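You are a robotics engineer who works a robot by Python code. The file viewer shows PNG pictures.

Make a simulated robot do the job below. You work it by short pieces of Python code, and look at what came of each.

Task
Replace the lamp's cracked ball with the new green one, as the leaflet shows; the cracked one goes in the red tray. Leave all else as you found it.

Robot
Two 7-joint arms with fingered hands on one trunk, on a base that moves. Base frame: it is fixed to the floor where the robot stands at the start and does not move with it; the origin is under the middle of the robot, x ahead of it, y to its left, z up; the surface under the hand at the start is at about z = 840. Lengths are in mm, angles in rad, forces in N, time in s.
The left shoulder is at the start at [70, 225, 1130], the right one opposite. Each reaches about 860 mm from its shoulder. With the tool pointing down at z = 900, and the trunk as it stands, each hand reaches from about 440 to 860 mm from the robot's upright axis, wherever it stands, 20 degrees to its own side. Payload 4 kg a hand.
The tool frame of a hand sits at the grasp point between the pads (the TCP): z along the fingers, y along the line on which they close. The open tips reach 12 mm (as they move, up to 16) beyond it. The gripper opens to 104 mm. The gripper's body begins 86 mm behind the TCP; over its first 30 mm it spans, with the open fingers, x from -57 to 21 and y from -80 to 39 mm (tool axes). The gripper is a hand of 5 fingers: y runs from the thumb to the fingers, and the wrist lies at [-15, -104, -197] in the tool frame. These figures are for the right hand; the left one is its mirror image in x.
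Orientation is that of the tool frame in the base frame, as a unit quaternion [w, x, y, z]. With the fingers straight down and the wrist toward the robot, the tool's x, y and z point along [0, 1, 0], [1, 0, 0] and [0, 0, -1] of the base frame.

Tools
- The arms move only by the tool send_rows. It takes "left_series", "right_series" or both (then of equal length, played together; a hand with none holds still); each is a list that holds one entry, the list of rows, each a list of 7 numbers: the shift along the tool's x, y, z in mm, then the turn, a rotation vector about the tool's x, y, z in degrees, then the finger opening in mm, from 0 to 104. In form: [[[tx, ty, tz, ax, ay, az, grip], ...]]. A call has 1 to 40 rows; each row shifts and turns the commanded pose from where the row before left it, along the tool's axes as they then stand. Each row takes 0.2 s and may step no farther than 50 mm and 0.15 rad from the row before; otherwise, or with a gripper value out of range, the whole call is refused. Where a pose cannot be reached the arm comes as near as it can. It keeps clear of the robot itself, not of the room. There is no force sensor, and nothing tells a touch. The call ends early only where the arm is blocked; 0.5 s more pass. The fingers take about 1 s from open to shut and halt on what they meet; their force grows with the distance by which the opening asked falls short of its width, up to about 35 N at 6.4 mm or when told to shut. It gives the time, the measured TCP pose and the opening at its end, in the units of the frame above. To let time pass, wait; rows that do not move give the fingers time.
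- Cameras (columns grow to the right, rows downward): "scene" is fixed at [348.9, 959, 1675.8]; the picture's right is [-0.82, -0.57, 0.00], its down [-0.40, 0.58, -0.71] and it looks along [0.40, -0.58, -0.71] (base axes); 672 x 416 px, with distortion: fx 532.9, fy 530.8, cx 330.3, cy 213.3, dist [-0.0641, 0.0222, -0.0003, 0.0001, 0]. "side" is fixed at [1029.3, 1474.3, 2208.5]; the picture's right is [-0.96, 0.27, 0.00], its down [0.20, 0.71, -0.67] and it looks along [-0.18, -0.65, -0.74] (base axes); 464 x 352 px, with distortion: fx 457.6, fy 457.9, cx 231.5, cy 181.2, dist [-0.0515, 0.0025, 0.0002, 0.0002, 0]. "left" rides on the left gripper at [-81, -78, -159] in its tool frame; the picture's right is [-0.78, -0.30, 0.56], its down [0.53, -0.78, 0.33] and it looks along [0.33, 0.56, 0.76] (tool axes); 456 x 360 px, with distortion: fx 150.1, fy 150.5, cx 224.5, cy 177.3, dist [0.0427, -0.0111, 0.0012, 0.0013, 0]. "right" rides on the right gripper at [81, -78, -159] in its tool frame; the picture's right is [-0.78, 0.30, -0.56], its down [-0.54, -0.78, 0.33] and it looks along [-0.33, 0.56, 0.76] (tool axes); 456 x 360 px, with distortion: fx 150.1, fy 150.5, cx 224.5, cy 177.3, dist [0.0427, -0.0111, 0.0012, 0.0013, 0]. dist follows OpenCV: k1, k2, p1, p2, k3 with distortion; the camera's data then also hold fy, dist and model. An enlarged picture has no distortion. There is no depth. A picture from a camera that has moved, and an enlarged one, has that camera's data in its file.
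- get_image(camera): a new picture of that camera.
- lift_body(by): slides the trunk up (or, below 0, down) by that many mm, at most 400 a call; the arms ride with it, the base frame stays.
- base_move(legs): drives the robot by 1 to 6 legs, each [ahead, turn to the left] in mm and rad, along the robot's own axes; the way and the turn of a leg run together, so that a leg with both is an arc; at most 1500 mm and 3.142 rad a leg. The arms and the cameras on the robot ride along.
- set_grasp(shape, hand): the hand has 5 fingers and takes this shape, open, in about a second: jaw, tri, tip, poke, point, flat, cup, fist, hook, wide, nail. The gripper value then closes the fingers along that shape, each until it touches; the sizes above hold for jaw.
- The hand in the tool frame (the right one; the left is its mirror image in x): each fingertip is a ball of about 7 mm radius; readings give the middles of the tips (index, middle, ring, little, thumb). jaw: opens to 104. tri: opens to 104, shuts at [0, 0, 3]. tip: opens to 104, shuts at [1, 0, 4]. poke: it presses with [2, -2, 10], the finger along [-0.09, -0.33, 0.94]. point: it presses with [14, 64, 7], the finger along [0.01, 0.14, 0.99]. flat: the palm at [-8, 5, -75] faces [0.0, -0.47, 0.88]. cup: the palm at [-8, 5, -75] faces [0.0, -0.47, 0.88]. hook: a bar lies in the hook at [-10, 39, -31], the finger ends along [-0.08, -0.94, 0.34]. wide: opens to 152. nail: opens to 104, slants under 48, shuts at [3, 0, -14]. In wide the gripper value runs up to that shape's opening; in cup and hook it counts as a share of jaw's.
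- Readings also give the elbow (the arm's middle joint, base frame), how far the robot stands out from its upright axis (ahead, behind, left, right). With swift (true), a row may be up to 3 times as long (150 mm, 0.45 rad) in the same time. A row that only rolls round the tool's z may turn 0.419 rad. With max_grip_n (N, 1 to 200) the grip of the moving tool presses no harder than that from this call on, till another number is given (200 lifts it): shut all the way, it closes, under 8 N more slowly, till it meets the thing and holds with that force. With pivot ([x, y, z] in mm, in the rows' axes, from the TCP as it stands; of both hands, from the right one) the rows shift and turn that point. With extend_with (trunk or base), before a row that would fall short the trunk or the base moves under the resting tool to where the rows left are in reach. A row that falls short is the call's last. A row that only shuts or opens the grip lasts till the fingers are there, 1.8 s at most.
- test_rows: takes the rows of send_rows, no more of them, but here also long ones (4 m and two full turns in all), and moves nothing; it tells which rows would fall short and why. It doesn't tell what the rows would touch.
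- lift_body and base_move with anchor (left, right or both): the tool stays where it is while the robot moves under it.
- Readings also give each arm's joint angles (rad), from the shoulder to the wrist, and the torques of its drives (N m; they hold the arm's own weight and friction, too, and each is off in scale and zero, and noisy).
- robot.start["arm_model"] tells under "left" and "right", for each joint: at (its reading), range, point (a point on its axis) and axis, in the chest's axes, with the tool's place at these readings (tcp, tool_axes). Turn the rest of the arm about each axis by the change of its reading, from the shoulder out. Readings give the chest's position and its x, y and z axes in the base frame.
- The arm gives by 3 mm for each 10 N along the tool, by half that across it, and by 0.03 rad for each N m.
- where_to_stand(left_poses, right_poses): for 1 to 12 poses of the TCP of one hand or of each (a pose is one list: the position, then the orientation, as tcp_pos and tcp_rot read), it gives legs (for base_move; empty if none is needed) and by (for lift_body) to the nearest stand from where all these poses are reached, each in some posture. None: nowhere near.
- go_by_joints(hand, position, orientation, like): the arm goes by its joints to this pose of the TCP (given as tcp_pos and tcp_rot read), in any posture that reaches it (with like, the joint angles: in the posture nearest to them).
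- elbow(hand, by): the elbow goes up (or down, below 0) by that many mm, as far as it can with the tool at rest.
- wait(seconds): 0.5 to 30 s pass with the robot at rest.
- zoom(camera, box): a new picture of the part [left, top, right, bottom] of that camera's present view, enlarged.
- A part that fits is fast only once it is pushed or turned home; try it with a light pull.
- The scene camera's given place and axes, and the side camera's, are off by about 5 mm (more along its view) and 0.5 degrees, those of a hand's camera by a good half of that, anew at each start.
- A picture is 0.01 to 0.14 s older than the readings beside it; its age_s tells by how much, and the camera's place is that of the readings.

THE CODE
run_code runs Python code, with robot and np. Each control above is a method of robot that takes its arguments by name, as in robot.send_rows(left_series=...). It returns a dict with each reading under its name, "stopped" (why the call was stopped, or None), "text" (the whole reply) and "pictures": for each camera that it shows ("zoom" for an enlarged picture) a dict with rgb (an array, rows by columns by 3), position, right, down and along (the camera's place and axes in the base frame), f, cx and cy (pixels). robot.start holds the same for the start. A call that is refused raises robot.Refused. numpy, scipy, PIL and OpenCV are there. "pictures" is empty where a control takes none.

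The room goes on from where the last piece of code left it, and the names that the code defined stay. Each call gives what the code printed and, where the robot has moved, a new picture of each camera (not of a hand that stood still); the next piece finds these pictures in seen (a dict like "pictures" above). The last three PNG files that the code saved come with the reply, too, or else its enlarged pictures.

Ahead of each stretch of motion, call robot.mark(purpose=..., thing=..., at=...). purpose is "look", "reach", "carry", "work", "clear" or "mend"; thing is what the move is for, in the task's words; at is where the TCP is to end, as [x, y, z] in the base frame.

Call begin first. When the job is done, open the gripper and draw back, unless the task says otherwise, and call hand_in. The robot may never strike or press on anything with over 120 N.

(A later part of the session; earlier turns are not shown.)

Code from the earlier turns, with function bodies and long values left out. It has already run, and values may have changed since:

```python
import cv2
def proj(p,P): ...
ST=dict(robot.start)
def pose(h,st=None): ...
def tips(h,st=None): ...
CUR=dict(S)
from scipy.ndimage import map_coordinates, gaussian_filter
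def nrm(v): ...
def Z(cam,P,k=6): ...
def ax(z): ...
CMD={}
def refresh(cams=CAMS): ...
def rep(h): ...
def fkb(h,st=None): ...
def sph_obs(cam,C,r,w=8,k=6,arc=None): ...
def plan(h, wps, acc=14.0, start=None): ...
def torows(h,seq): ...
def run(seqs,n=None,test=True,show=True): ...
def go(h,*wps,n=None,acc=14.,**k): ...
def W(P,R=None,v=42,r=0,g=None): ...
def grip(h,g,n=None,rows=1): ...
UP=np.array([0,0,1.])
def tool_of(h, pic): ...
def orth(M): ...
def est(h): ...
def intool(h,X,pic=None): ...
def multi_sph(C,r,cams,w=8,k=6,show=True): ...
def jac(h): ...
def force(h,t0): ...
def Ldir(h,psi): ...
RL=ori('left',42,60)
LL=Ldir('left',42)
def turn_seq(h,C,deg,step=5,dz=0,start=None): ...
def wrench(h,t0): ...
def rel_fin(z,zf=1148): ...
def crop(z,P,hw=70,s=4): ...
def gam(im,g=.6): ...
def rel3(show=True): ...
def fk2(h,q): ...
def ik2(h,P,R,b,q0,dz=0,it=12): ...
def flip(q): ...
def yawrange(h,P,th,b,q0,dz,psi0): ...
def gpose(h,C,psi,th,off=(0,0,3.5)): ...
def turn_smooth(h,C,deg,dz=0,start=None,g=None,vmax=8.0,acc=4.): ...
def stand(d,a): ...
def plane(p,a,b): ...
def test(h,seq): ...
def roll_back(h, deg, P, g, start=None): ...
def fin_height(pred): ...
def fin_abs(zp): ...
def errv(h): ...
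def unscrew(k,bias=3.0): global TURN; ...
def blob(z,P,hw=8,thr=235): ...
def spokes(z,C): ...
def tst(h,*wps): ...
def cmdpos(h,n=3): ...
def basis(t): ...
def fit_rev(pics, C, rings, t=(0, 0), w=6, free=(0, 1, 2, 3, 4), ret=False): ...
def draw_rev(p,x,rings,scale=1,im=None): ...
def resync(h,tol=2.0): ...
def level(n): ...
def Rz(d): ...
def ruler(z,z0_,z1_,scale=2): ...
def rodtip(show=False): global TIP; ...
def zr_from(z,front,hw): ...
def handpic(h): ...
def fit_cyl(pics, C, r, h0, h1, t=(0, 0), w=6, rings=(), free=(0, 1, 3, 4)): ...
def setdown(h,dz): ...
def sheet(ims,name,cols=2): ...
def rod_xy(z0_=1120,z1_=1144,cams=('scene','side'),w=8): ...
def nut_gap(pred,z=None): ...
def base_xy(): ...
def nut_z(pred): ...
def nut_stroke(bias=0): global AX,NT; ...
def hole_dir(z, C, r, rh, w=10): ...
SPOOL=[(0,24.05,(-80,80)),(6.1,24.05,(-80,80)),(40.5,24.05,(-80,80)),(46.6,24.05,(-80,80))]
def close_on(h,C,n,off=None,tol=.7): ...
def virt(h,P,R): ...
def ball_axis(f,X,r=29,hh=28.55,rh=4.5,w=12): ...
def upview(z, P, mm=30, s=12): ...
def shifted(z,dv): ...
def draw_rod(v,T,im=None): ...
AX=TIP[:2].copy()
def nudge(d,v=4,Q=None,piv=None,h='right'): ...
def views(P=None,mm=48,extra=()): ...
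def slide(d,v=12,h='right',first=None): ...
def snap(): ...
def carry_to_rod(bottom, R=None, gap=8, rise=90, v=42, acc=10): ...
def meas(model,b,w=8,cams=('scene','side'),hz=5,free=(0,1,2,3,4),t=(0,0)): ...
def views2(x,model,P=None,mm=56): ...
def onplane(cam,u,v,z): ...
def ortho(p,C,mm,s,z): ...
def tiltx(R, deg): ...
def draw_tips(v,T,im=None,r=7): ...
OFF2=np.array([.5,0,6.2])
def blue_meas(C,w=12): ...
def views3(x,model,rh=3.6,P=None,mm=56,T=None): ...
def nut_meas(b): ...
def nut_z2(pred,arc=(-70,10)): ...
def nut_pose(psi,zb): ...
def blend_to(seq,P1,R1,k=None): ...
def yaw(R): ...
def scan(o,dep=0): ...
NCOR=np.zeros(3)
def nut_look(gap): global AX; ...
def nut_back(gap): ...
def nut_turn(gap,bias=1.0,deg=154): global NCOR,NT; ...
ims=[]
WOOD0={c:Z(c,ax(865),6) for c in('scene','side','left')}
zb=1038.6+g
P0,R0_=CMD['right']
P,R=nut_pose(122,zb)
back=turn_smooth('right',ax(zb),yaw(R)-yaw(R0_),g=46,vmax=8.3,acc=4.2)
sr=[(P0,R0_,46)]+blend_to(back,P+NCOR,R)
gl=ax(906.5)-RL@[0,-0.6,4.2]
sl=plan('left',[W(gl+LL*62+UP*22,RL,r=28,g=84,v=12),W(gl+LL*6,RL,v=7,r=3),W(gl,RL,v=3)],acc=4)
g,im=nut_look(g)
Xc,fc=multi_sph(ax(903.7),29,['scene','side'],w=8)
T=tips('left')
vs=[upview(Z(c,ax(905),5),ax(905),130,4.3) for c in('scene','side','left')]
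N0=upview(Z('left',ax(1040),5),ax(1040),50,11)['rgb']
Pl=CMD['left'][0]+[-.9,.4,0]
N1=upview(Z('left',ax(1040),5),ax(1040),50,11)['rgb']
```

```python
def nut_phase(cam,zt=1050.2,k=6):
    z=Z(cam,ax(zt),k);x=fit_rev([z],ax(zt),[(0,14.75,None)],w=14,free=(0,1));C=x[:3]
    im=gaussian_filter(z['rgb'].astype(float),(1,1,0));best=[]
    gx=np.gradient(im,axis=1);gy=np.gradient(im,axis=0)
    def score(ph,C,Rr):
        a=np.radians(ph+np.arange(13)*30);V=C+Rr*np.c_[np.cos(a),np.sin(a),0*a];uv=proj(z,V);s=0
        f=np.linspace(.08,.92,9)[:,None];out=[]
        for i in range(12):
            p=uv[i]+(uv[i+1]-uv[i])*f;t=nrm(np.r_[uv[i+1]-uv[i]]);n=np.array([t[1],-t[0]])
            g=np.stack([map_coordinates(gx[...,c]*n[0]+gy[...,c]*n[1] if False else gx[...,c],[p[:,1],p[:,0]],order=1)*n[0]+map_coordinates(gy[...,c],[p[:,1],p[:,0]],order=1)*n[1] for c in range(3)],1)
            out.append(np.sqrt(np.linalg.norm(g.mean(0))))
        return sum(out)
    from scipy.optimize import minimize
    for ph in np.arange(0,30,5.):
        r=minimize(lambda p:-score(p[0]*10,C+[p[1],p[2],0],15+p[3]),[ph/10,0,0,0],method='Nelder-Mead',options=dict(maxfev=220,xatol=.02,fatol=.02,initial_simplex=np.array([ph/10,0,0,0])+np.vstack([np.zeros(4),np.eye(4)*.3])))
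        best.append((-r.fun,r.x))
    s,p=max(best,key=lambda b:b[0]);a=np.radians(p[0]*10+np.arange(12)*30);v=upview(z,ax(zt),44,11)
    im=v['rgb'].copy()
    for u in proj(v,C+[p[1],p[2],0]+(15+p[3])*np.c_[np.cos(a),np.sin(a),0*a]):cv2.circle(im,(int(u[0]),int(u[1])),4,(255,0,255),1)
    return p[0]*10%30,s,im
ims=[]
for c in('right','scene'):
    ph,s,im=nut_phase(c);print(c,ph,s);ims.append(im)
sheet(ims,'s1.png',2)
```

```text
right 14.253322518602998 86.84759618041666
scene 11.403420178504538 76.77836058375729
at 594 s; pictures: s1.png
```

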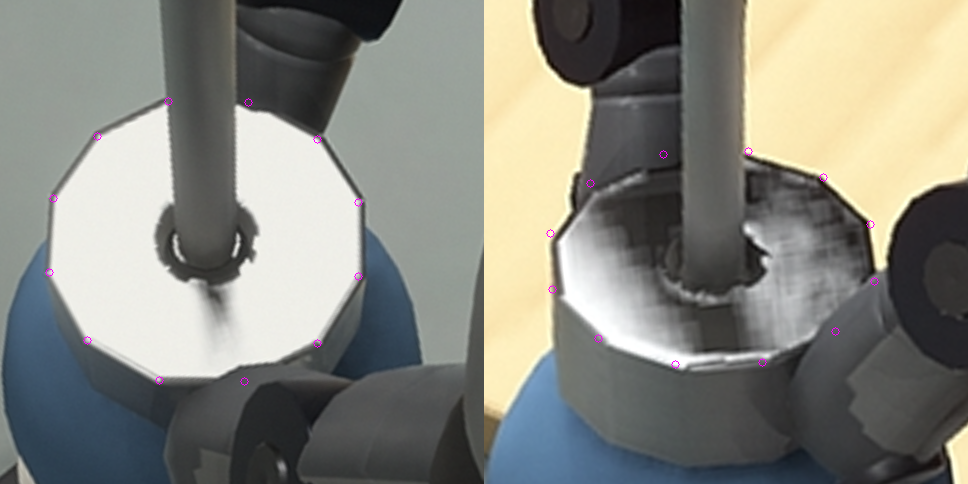

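```python
resync('right');zb=1038.3;P0,R0_=CMD['right'];P,R=nut_pose(89,zb)
back=turn_smooth('right',ax(zb),yaw(R)-yaw(R0_),g=46,vmax=8.3,acc=4.2)
run({'right':[(P0,R0_,46)]+blend_to(back,P,R)},show=False,n=20)
g,im0=nut_look(-.3)
ph0,s,im=nut_phase('right');print('phase',ph0,s,ST['left_fingertips'][0],ST['left_fingertips'][4],errv('left'))
d=ax(zb+5.5)-(est('right')+R@OFF2);d=d*(np.linalg.norm(d)>1.3);P=CMD['right'][0]+d
s=([(P,R,46)] if d.any() else [])+[(P,R,0)]+turn_smooth('right',ax(zb),-40,dz=-.3,g=0,vmax=6,acc=3,start=(P,R))
run({'right':s});refresh()
ph,s,im1=nut_phase('right');print('phase',ph,s,'expected',(ph0-40)%30,ST['right_joint torques'])
sheet([im0,im,im1],'s1.png',3)
```

```text
turn 1384 gap -0.39 base [640.74 306.27] pinch-axis [ 1.63 -0.9  -0.98] err [ 1.83  1.07 -0.88]
phase 13.687517879676975 69.2223055782374 [1.8, 30.9, 3.8] [0.8, -33.2, 2.9] [0.95 0.57 1.05]
right t=602.6 P[ 643.6  304.2 1049.8] open 21.0 err [ 2.54  0.12 -0.03] rot [0.19 0.1  0.53] q [ 1.87  0.55 -2.13  1.73  1.43 -0.38  1.12] chest z 1261.9
phase 12.038522399205656 65.8742734511984 expected 3.6875178796769745 [18.04, -3.63, 8.26, -0.86, 0.01, 0.7, -0.1]
at 603 s; pictures: scene, right, left, side, s1.png
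```

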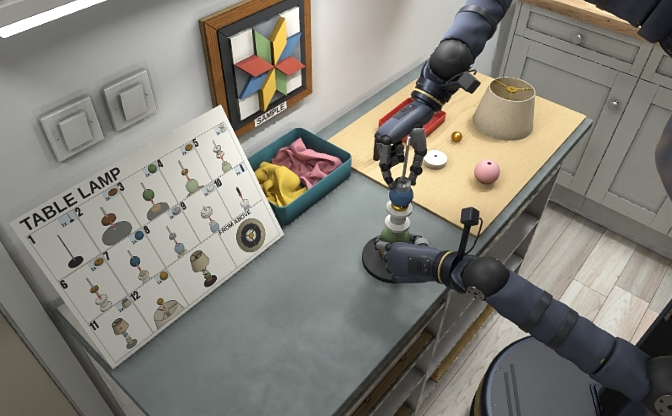

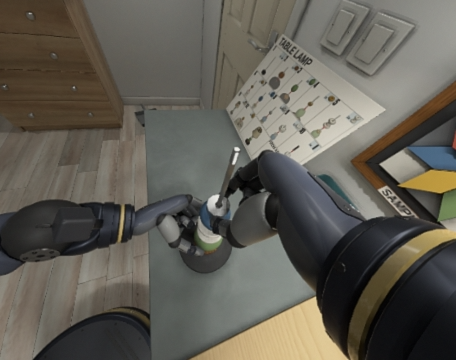

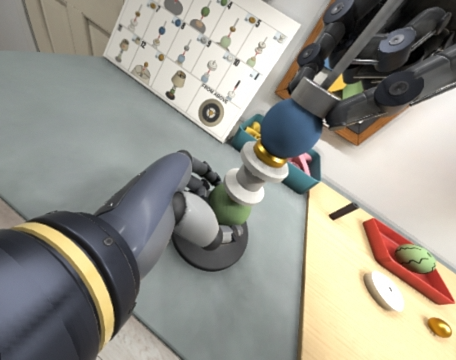

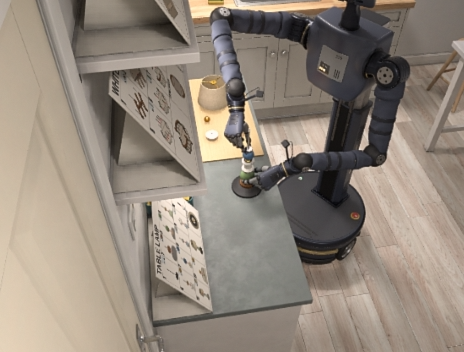

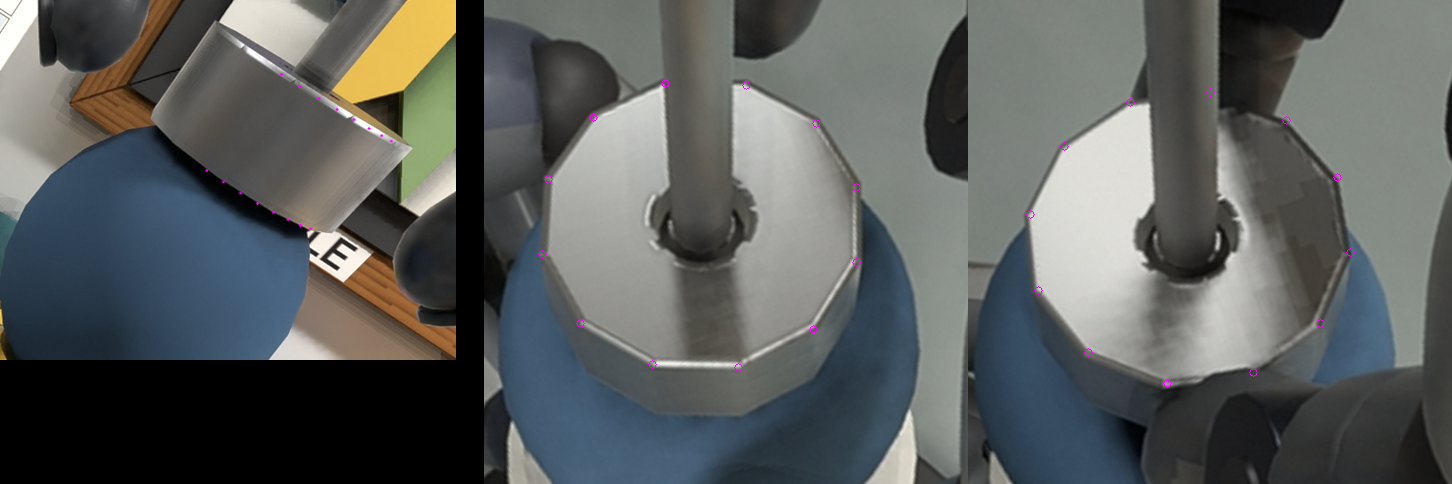

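```python
print(ST['right_fingertips'][0],ST['right_fingertips'][4],ST['left_fingertips'][0],ST['left_fingertips'][4],errv('left'))
print(base_xy(),rod_xy(1110,1144,w=14)[:2],nut_z(-.4)[0])
def wood(z): return ortho(z,np.r_[base_xy(),0],80,6,876.)
ims=[upview(WOOD0['side'],ax(870),90,6)['rgb'],upview(Z('side',ax(870),6),ax(870),90,6)['rgb'],upview(Z('scene',ax(1045),6),ax(1045),54,10)['rgb'],upview(Z('left',ax(1040),5),ax(1040),54,10)['rgb']]
sheet(ims,'s1.png',2)
```

```text
[1.0, 16.3, 3.9] [-1.4, -18.7, 1.3] [1.8, 30.9, 3.8] [0.8, -33.2, 2.9] [1.63 0.05 1.04]
[640.68 306.07] (array([640.44, 305.83]), np.float64(0.73)) -0.11040976134008673
at 603 s; pictures: s1.png
```

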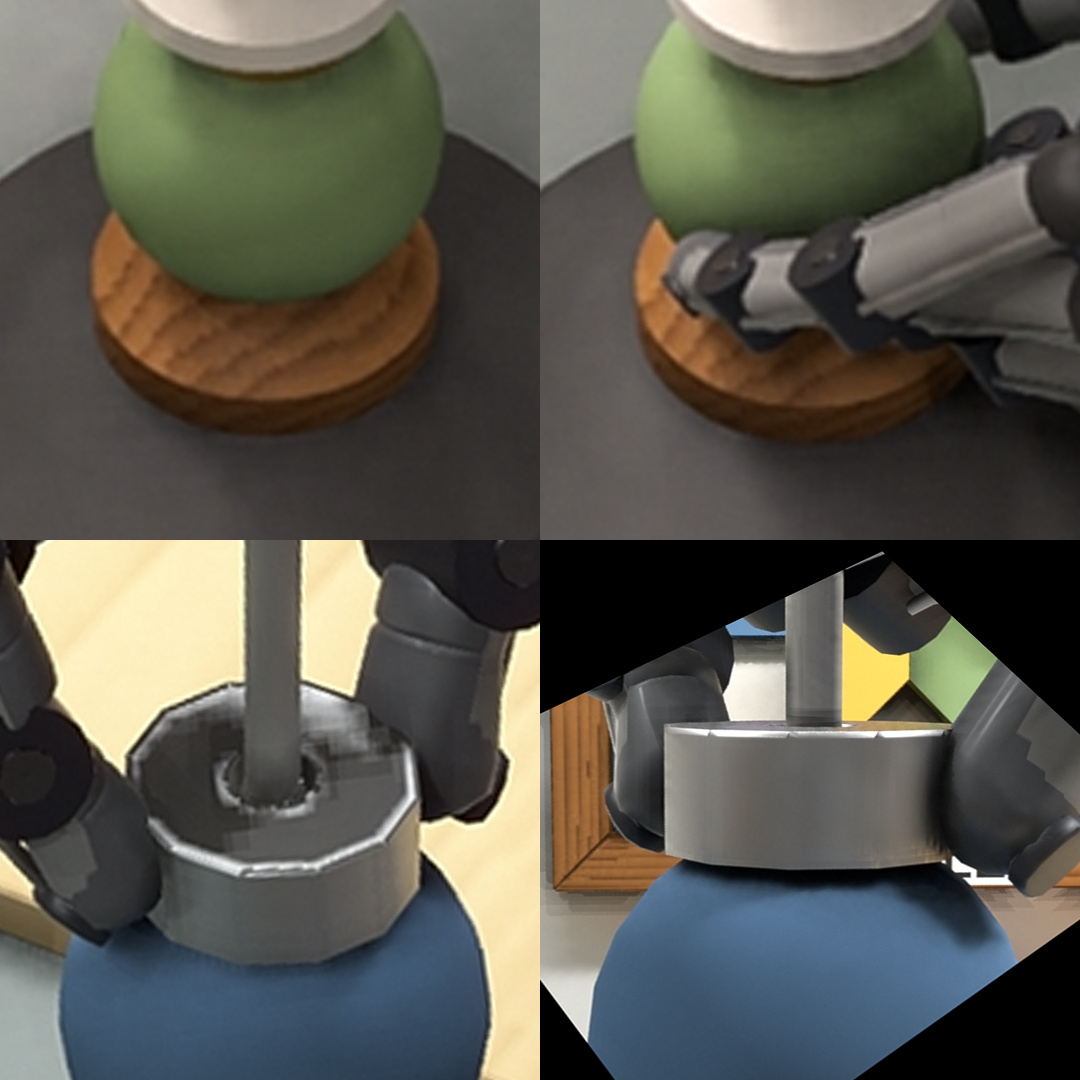

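```python
def nut_step(deg):
    resync('right',2.5)
    run({'right':turn_smooth('right',ax(zb),-deg,dz=0,g=0,vmax=5,acc=3)});refresh()
    ph,s,im1=nut_phase('right');print('yaw %.1f phase %.1f'%(yaw(pose('right')[1]),ph),s,ST['right_fingertips'][0],ST['right_fingertips'][4],ST['right_joint torques'],'left',ST['left_fingertips'][0],ST['left_fingertips'][4],base_xy())
    sheet([im1,upview(Z('side',ax(870),6),ax(870),80,6)['rgb'],upview(Z('scene',ax(1045),6),ax(1045),48,10)['rgb']],'s1.png',3)
nut_step(20)
```

```text
right t=604.1 P[ 641.1  305.1 1049.3] open 20.4 err [ 0.69  1.   -0.53] rot [-0.24  0.26  0.76] q [ 1.82  0.56 -2.02  1.87  0.91 -0.72  1.85] chest z 1262.0
yaw 29.8 phase 20.1 87.64677835744433 [0.9, 15.2, 4.2] [0.0, -21.2, 3.0] [18.95, -2.42, 8.78, -3.29, -0.8, 0.33, 0.07] left [-16.6, 28.6, 3.8] [3.3, -31.1, 3.2] [637.95 304.97]
at 605 s; pictures: scene, right, left, side, s1.png
```

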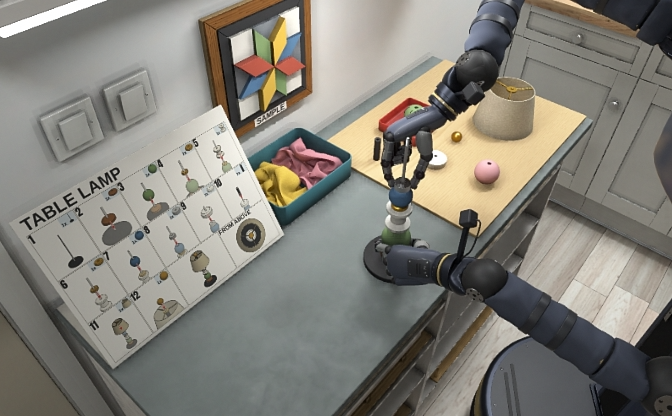

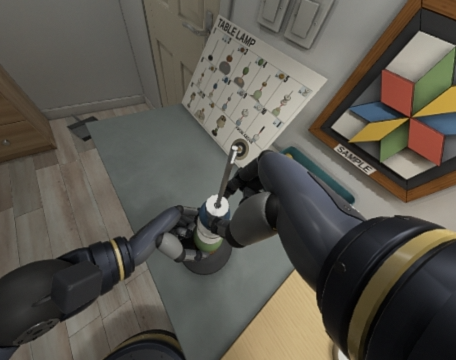

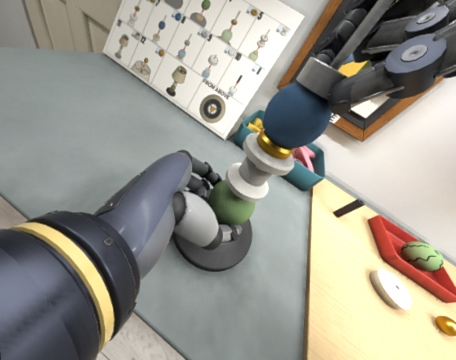

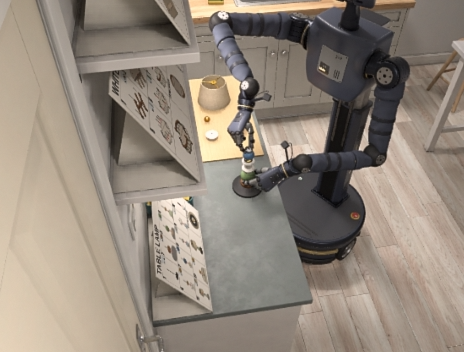

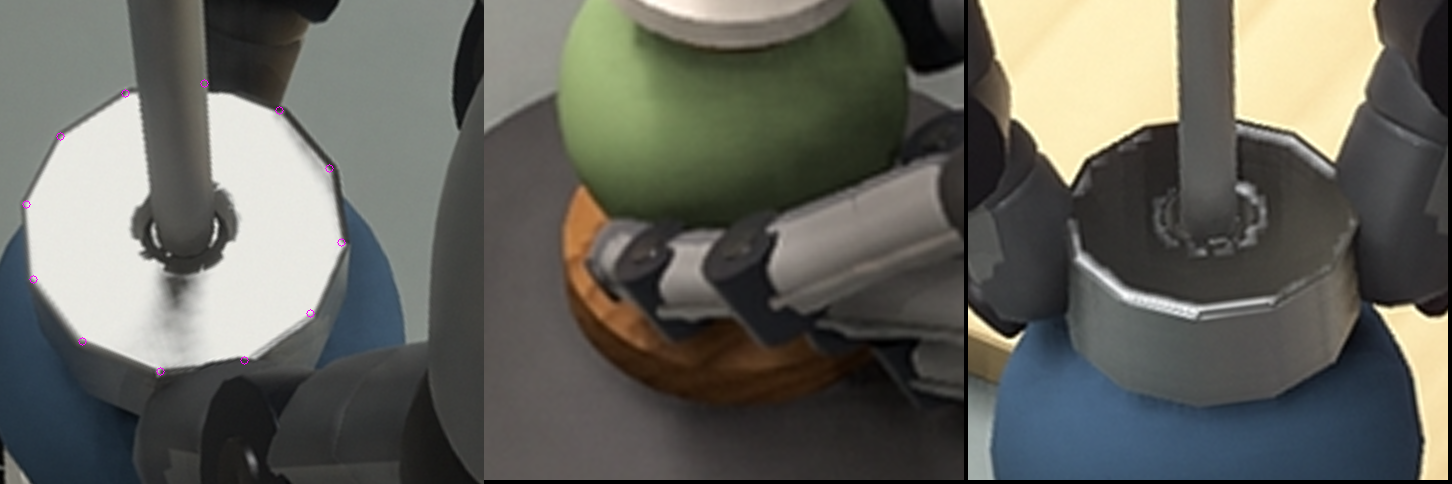

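```python
def woodim(z,C): return ortho(z,np.r_[C,0],70,7,876.)
b=base_xy();print(b,rod_xy(1110,1144,w=20)[:2]);rep('left');rep('right')
ims=[woodim(WOOD0['side'],[640.6,304.3]),woodim(Z('side',ax(870),6),b),woodim(WOOD0['scene'],[640.6,304.3]),woodim(Z('scene',ax(870),6),b),woodim(Z('right',ax(870),6),b),upview(Z('left',ax(900),3),ax(900),120,4)['rgb']]
sheet(ims,'s1.png',3)
```

```text
[637.95 304.97] (array([640.93, 307.96]), np.float64(0.69))
left t=604.1 P[635.4 309.1 894.1] open 48.2 err [-2.35  1.6  -9.5 ] rot [-0.37  1.66  0.27] q [ 0.22  0.24 -0.51  1.67  0.47 -0.61  1.08] chest z 1262.0
right t=604.1 P[ 641.1  305.1 1049.3] open 20.4 err [ 0.69  1.   -0.53] rot [-0.24  0.26  0.76] q [ 1.82  0.56 -2.02  1.87  0.91 -0.72  1.85] chest z 1262.0
at 605 s; pictures: s1.png
```

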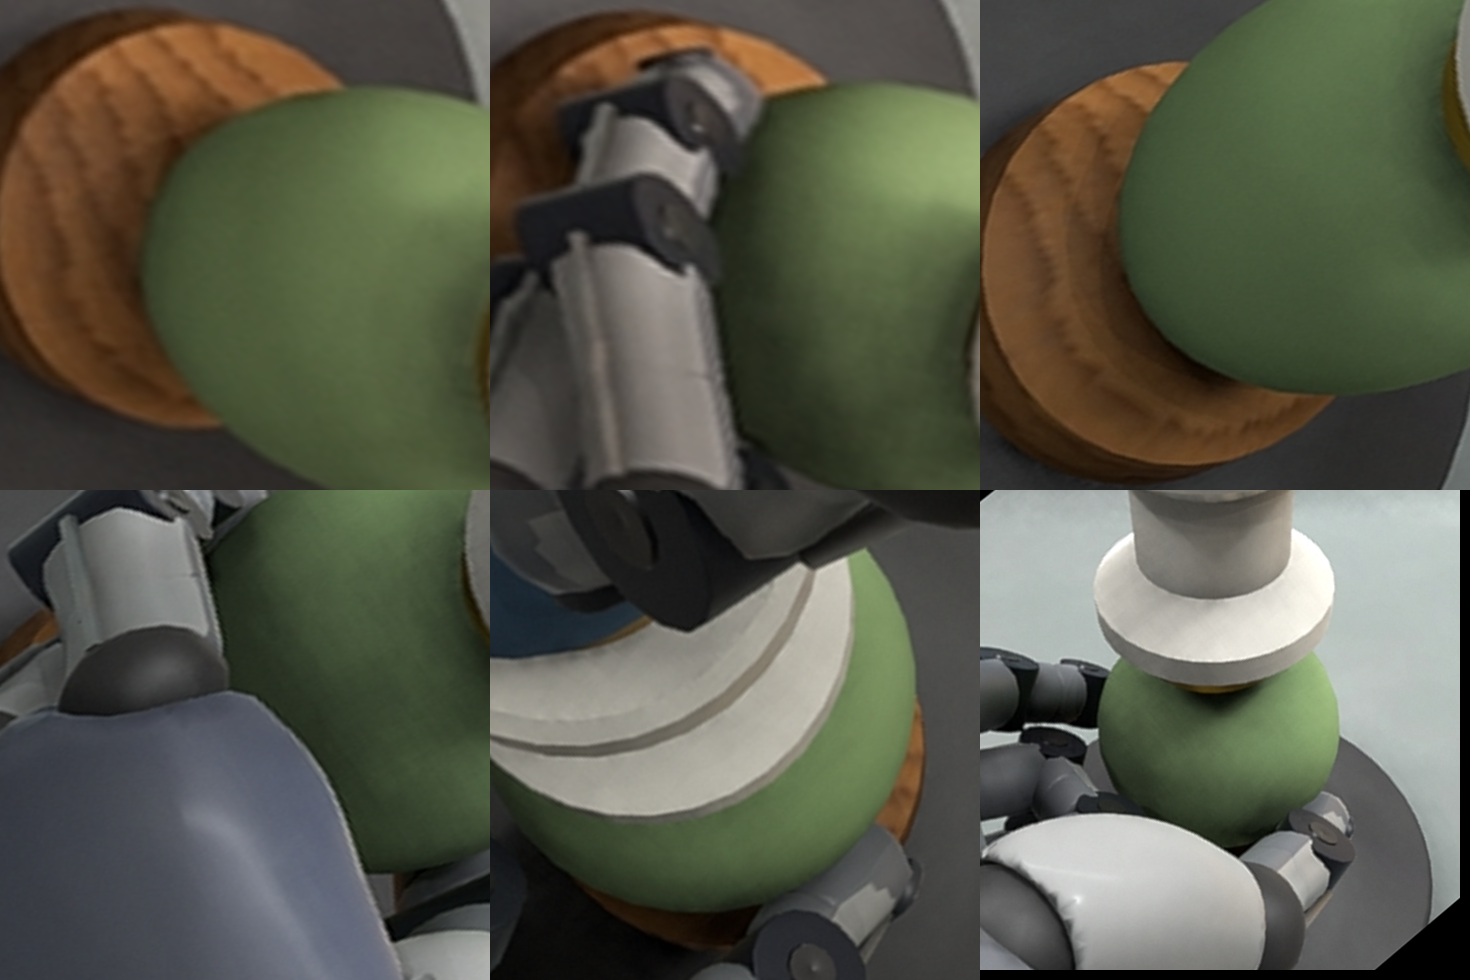

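```python
print(cmdpos('left'),CMD['left'][0],pose('left')[0],fkb('left')[0],tool_of('left',CUR['left'])[0])
print(ST['left_joint torques'],ST['left_joint angles'],ST['left_fingertips'])
print(ST['robot x, y, heading'],ST['chest position'],ST['chest axes'])
print(tips('left')[[0,4]])
vs=[upview(Z(c,ax(895),4),ax(895),160,3.5) for c in('scene','side','right')]
sheet([draw_tips(v,tips('left')[[0,4]]) for v in vs],'s1.png',3)
```

```text
[636.29 308.45 900.23] [637.75 307.5  903.6 ] [635.4 309.1 894.1] [635.98 309.1  893.61] [636.45 308.81 895.68]
[13.15, -5.59, 1.1, 12.63, 0.91, 2.77, 0.1] [0.223, 0.239, -0.51, 1.665, 0.473, -0.614, 1.079] [[-16.6, 28.6, 3.8], [9.1, -1.9, -59.5], [24.7, -4.1, -64.7], [36.3, -6.2, -69.5], [3.3, -31.1, 3.2]]
[133.4, 42.8, 0.502] [134.9, 39.4, 1262.0] [[0.877, 0.4805, -0.0012], [-0.4805, 0.877, -0.0001], [0.0011, 0.0007, 1.0]]
[[664.71 319.84 905.66]
 [613.02 287.33 890.43]]
at 605 s; pictures: scene, side, s1.png
```

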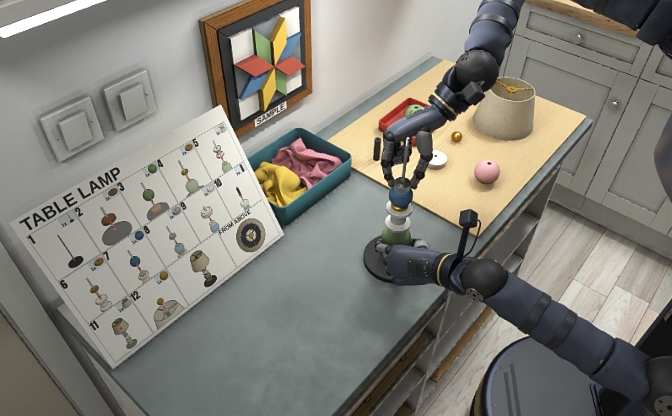

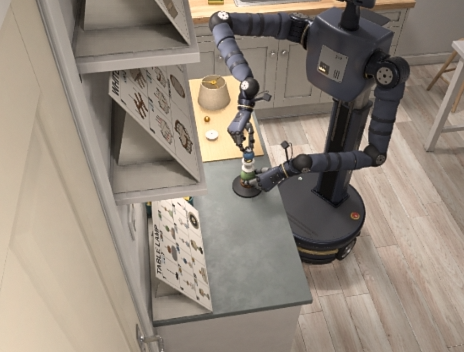

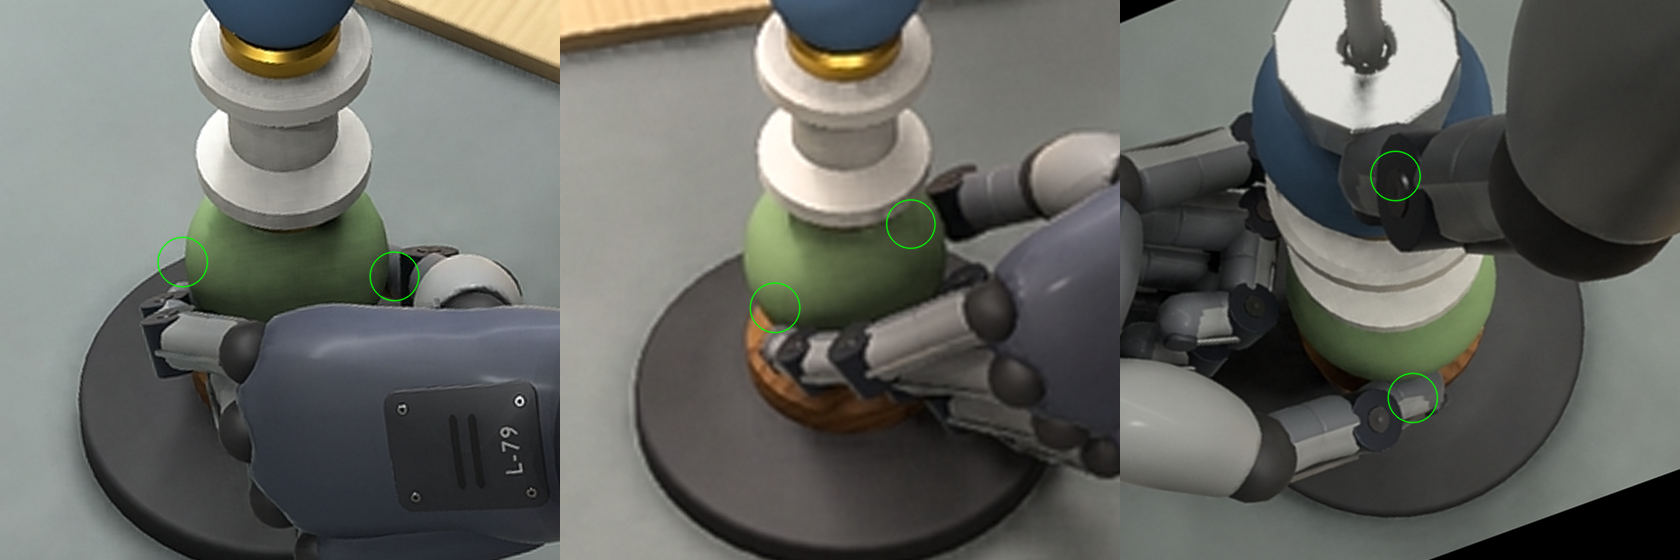

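```python
resync('right',2.5)
robot.mark(purpose='mend',thing='lamp (turned along with the nut)',at=list(CMD['right'][0]))
run({'right':turn_smooth('right',ax(zb),20,dz=0,g=0,vmax=5,acc=3)})
CMD['left']=(np.array([636.3,308.5,900.2]),RL)
gs=ax(962)-RL@[0,-0.6,6.0]
robot.mark(purpose='mend',thing='white spool (to steady the lamp)',at=list(gs))
P=CMD['left'][0]
run({'left':[(P,RL,84)]+plan('left',[W(gs+LL*4+UP*-12,RL,v=14,g=84,r=8),W(gs,RL,v=8,g=64)],acc=6)},n=14)
refresh();b=base_xy();print(b,rod_xy(1110,1144,w=20)[:2]);resync('left');print(errv('left'),errv('right'))
ph,s,im1=nut_phase('right');print('yaw %.1f phase %.1f'%(yaw(pose('right')[1]),ph),ST['right_fingertips'][0],ST['right_fingertips'][4])
x=meas(SPOOL,ax(941),hz=25,w=12)
T=tips('left')[[0,4]]+RL[:,2]*2;print(T,T.mean(0))
ims=[woodim(WOOD0['side'],[640.6,304.3]),woodim(Z('side',ax(870),6),b),woodim(WOOD0['scene'],[640.6,304.3]),woodim(Z('scene',ax(870),6),b)]
ims+=[draw_tips(upview(Z(c,ax(962),4),ax(962),120,4),T) for c in('scene','side','left','right')]
sheet(ims,'s1.png',4)
```

```text
right t=606.0 P[ 644.   305.7 1049.5] open 21.3 err [ 2.94  1.62 -0.33] rot [0.18 0.28 0.15] q [ 1.9   0.54 -2.16  1.73  1.45 -0.36  1.13] chest z 1258.9
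left t=609.1 P[640.  309.4 967.9] open 68.4 err [ 2.24 -0.79  2.9 ] rot [-0.15 -0.14 -0.03] q [ 0.28  0.23 -0.47  1.83  0.45 -0.8   1.14] chest z 1259.7
[640.24 305.64] (array([641.6 , 309.87]), np.float64(0.7307692307692307))
  resync left [ 1.06 -1.76  3.37]
[ 0.83  0.35 -0.  ] [ 1.6   0.3  -1.22]
yaw 49.1 phase 9.6 [0.9, 15.2, 4.2] [-1.7, -20.3, 1.9]
part [  -1.33    0.05 -206.21] tilt [0.14 1.65] q 0.80
[[673.53 332.38 965.76]
 [611.54 278.24 965.06]] [642.54 305.31 965.41]
at 609 s; pictures: scene, right, left, side, s1.png
```

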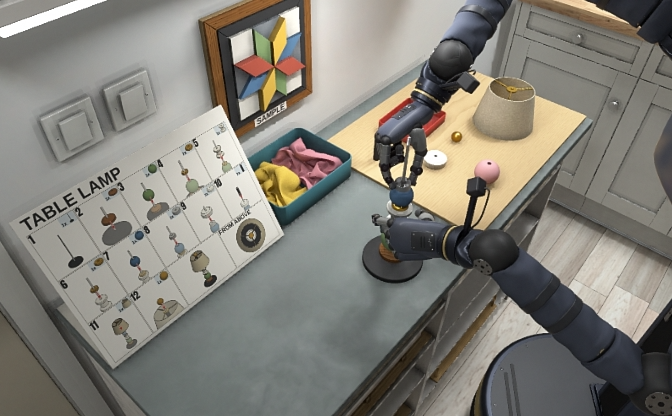

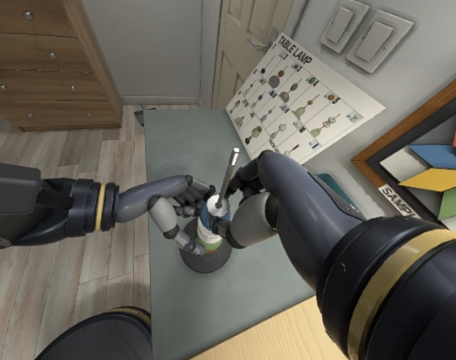

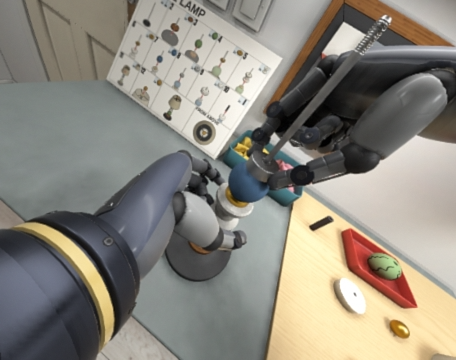

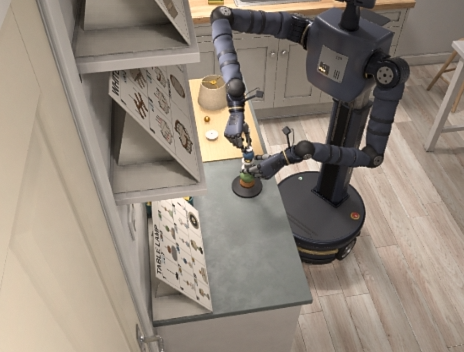

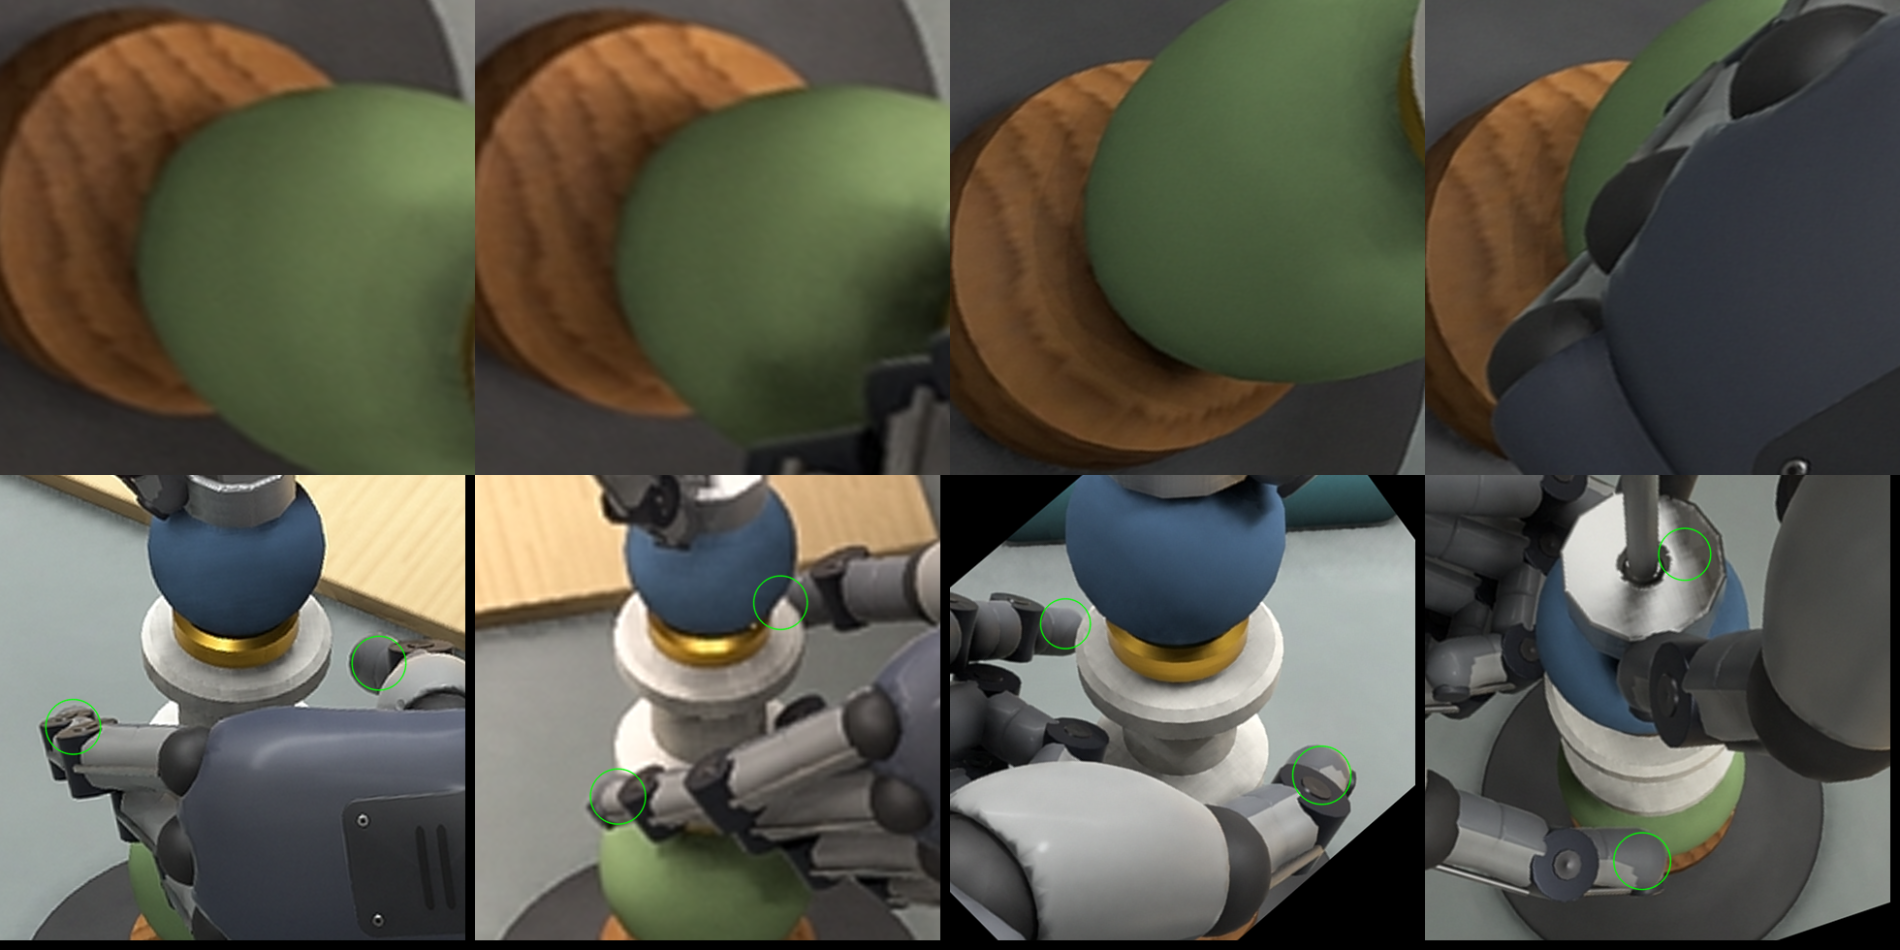

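```python
AX=np.array([640.3,305.4]);resync('right',2.0)
Pr,Rr=CMD['right'];Pl=CMD['left'][0]+[-2.0,.3,-5]
robot.mark(purpose='work',thing='white spool (to steady the lamp)',at=list(Pl-UP*9))
sl=plan('left',[W(Pl,RL,v=3,g=64)]);sl+=[(Pl,RL,0)]+plan('left',[W(Pl-UP*9.5,RL,v=3,g=0)],start=(Pl,RL))
run({'right':plan('right',[W(Pr+[-1,-2.8,0],Rr,v=2)])},show=False)
t0=np.array(ST['left_joint torques'])
run({'left':sl},n=15)
refresh();b=base_xy();print(b,rod_xy(1110,1144,w=20)[:2],force('left',t0)[0],ST['left_fingertips'])
ph,s,im1=nut_phase('right');print('yaw %.1f phase %.1f'%(yaw(pose('right')[1]),ph),ST['right_fingertips'][0],ST['right_fingertips'][4])
T=tips('left')[[0,4]]+RL[:,2]*2;print(T,T.mean(0))
ims=[draw_tips(upview(Z(c,ax(962),4),ax(962),100,5),T) for c in('scene','side','left')]
sheet(ims,'s1.png',3)
```

```text
resync right [ 1.24  1.45 -0.73]
left t=613.5 P[639.3 308.3 961.6] open 22.3 err [ 2.48 -0.43  7.73] rot [-0.15 -1.15 -0.05] q [ 0.26  0.23 -0.47  1.81  0.46 -0.75  1.12] chest z 1259.1
[639.8  305.58] (array([641.11, 309.77]), np.float64(0.7272727272727273)) [ -1.     0.15 -10.12] [[-0.8, 16.1, 3.9], [8.9, -3.0, -56.8], [24.9, -6.4, -64.0], [36.4, -6.2, -70.1], [-2.4, -22.5, 2.9]]
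yaw 49.1 phase 9.6 [0.0, 18.1, 4.7] [0.3, -18.5, 2.6]
[[654.98 314.96 959.61]
 [626.2  289.21 960.99]] [640.59 302.09 960.3 ]
at 614 s; pictures: scene, left, side, s1.png
```

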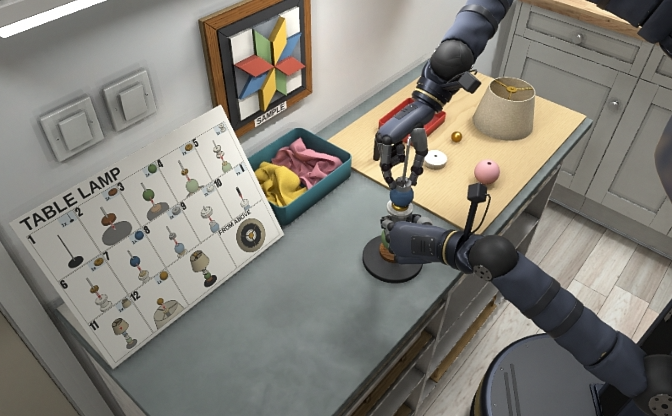

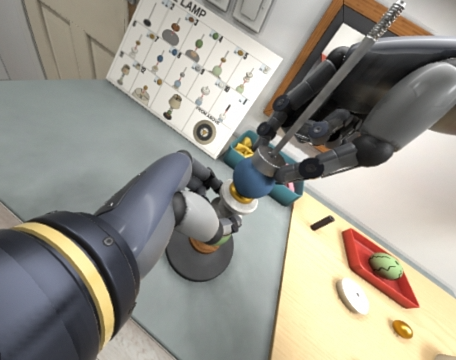

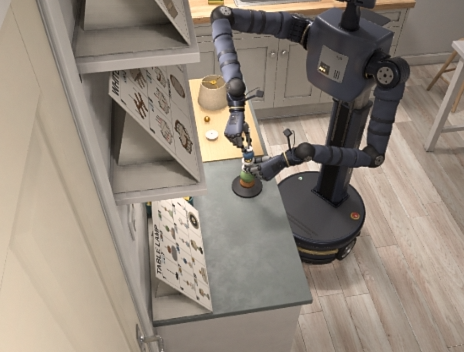

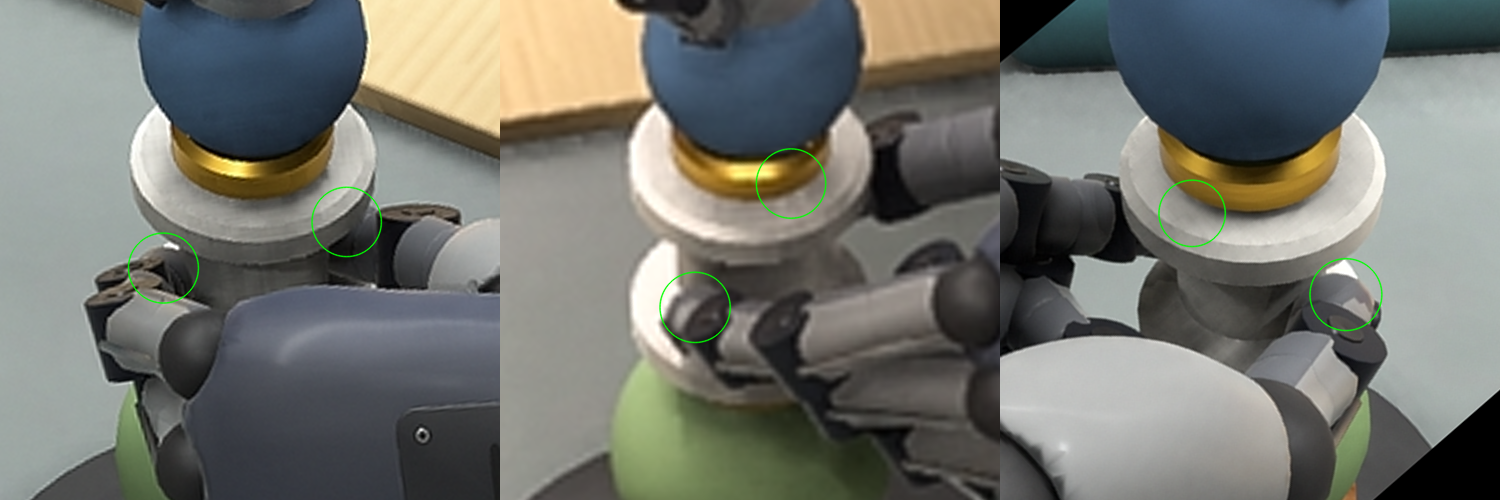

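```python
for cams in (('scene','side'),('scene','left'),('scene','right')):
    print(cams,rod_xy(1110,1144,cams=cams,w=14)[:2])
T_=np.r_[AX,1147.4]
vs=[upview(Z(c,ax(1120),5),ax(1120),80,6) for c in('scene','side','left','right')]
v2=[upview(Z(c,ax(850),5),ax(850),150,3.2) for c in('scene','side')]
sheet([draw_rod(v,T_) for v in vs]+[draw_rev(v,np.r_[b,837.6,0,0],[(0,62.4,(-100,100))]) for v in v2],'s1.png',4)
```

```text
('scene', 'side') (array([639.73, 305.6 ]), np.float64(0.73))
('scene', 'left') (array([639.96, 305.08]), np.float64(0.5333333333333333))
('scene', 'right') (array([639.97, 304.95]), np.float64(0.8))
at 614 s; pictures: s1.png
```

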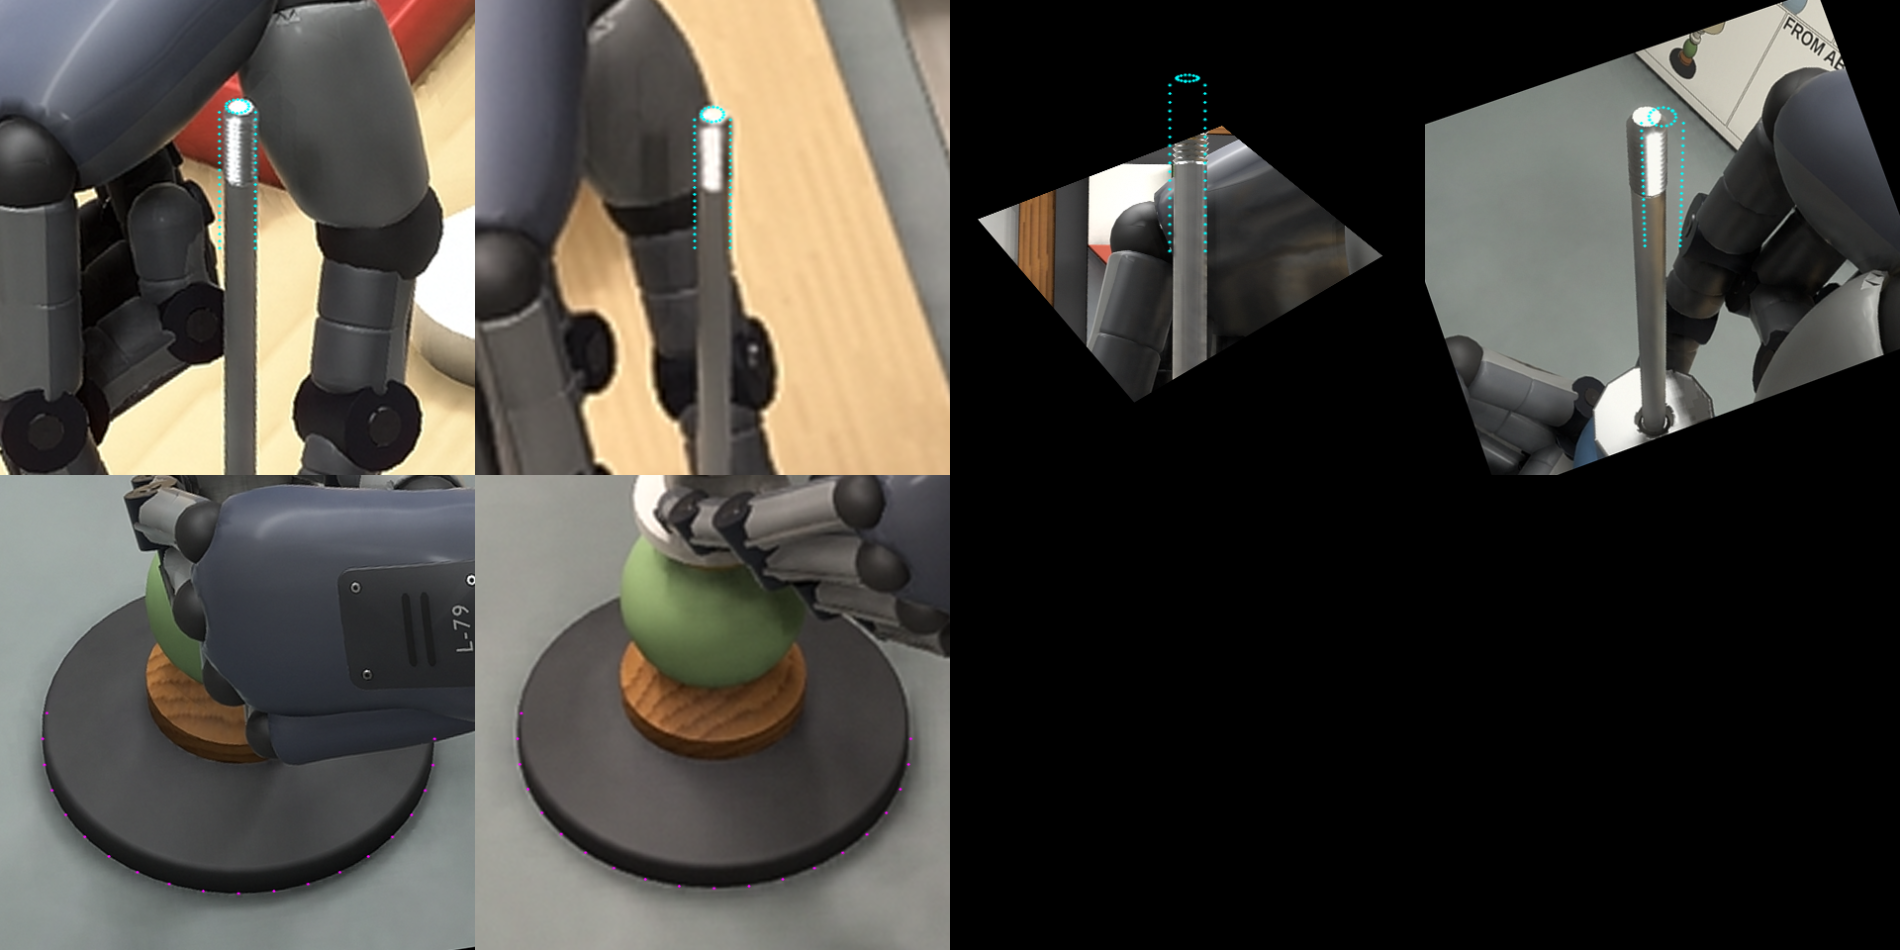

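```python
AX=np.array([639.9,305.3])
robot.mark(purpose='work',thing='nut (tighten)',at=list(CMD['right'][0]))
W1=woodim(Z('side',ax(870),6),base_xy())
def rot_between(a,b_):
    N=a.shape[0];c=(N/2-.5,N/2-.5);A=cv2.cvtColor(a,cv2.COLOR_RGB2GRAY).astype(float);B=cv2.cvtColor(b_,cv2.COLOR_RGB2GRAY).astype(float)
    hp=lambda I:gaussian_filter(I,2)-gaussian_filter(I,10)
    from scipy.ndimage import binary_erosion
    m=lambda im:binary_erosion((im[...,0].astype(int)-im[...,1]>25),iterations=14)
    A,B,ma,mb=hp(A),hp(B),m(a),m(b_);best=[]
    for an in np.arange(-60,60.1,1):
        M=cv2.getRotationMatrix2D(c,an,1);Ar=cv2.warpAffine(A,M,(N,N));mr=(cv2.warpAffine(ma.astype(np.uint8),M,(N,N))>0)&mb
        if mr.sum()>2000: best.append((max(np.corrcoef(np.roll(Ar,(dy,dx),(0,1))[mr],B[mr])[0,1] for dx in(-4,0,4) for dy in(-4,0,4)),an))
    return max(best)
def nut_step(deg):
    resync('right',2.5)
    run({'right':turn_smooth('right',ax(zb),-deg,dz=0,g=0,vmax=5,acc=3)});refresh()
    ph,s,im1=nut_phase('right');b=base_xy();W2=woodim(Z('side',ax(870),6),b)
    print('yaw %.1f phase %.1f'%(yaw(pose('right')[1]),ph),ST['right_fingertips'][0],ST['right_fingertips'][4],ST['right_joint torques'],'left',ST['left_fingertips'][0],ST['left_fingertips'][4],errv('left'),b,'lamp turned',rot_between(W1,W2))
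    sheet([im1,W2,upview(Z('scene',ax(1045),6),ax(1045),48,10)['rgb']],'s1.png',3)
print(rot_between(woodim(WOOD0['side'],[640.6,304.3]),W1))
nut_step(20)
```

```text
(np.float64(0.963613962485377), np.float64(-1.0))
right t=615.4 P[ 640.6  303.1 1048.3] open 21.1 err [ 0.27  0.69 -0.81] rot [ 0.15 -0.07  0.39] q [ 1.82  0.56 -2.02  1.88  0.9  -0.73  1.86] chest z 1259.0
yaw 29.4 phase 19.9 [0.0, 18.1, 4.7] [0.8, -19.0, 1.9] [18.41, -3.45, 9.56, -0.63, -0.37, 0.69, -0.04] left [0.2, 16.2, 4.2] [0.1, -23.3, 2.5] [ 2.51 -0.67  8.12] [639.76 305.44] lamp turned (np.float64(0.9942979971181216), np.float64(0.0))
at 615 s; pictures: scene, right, side, s1.png
```

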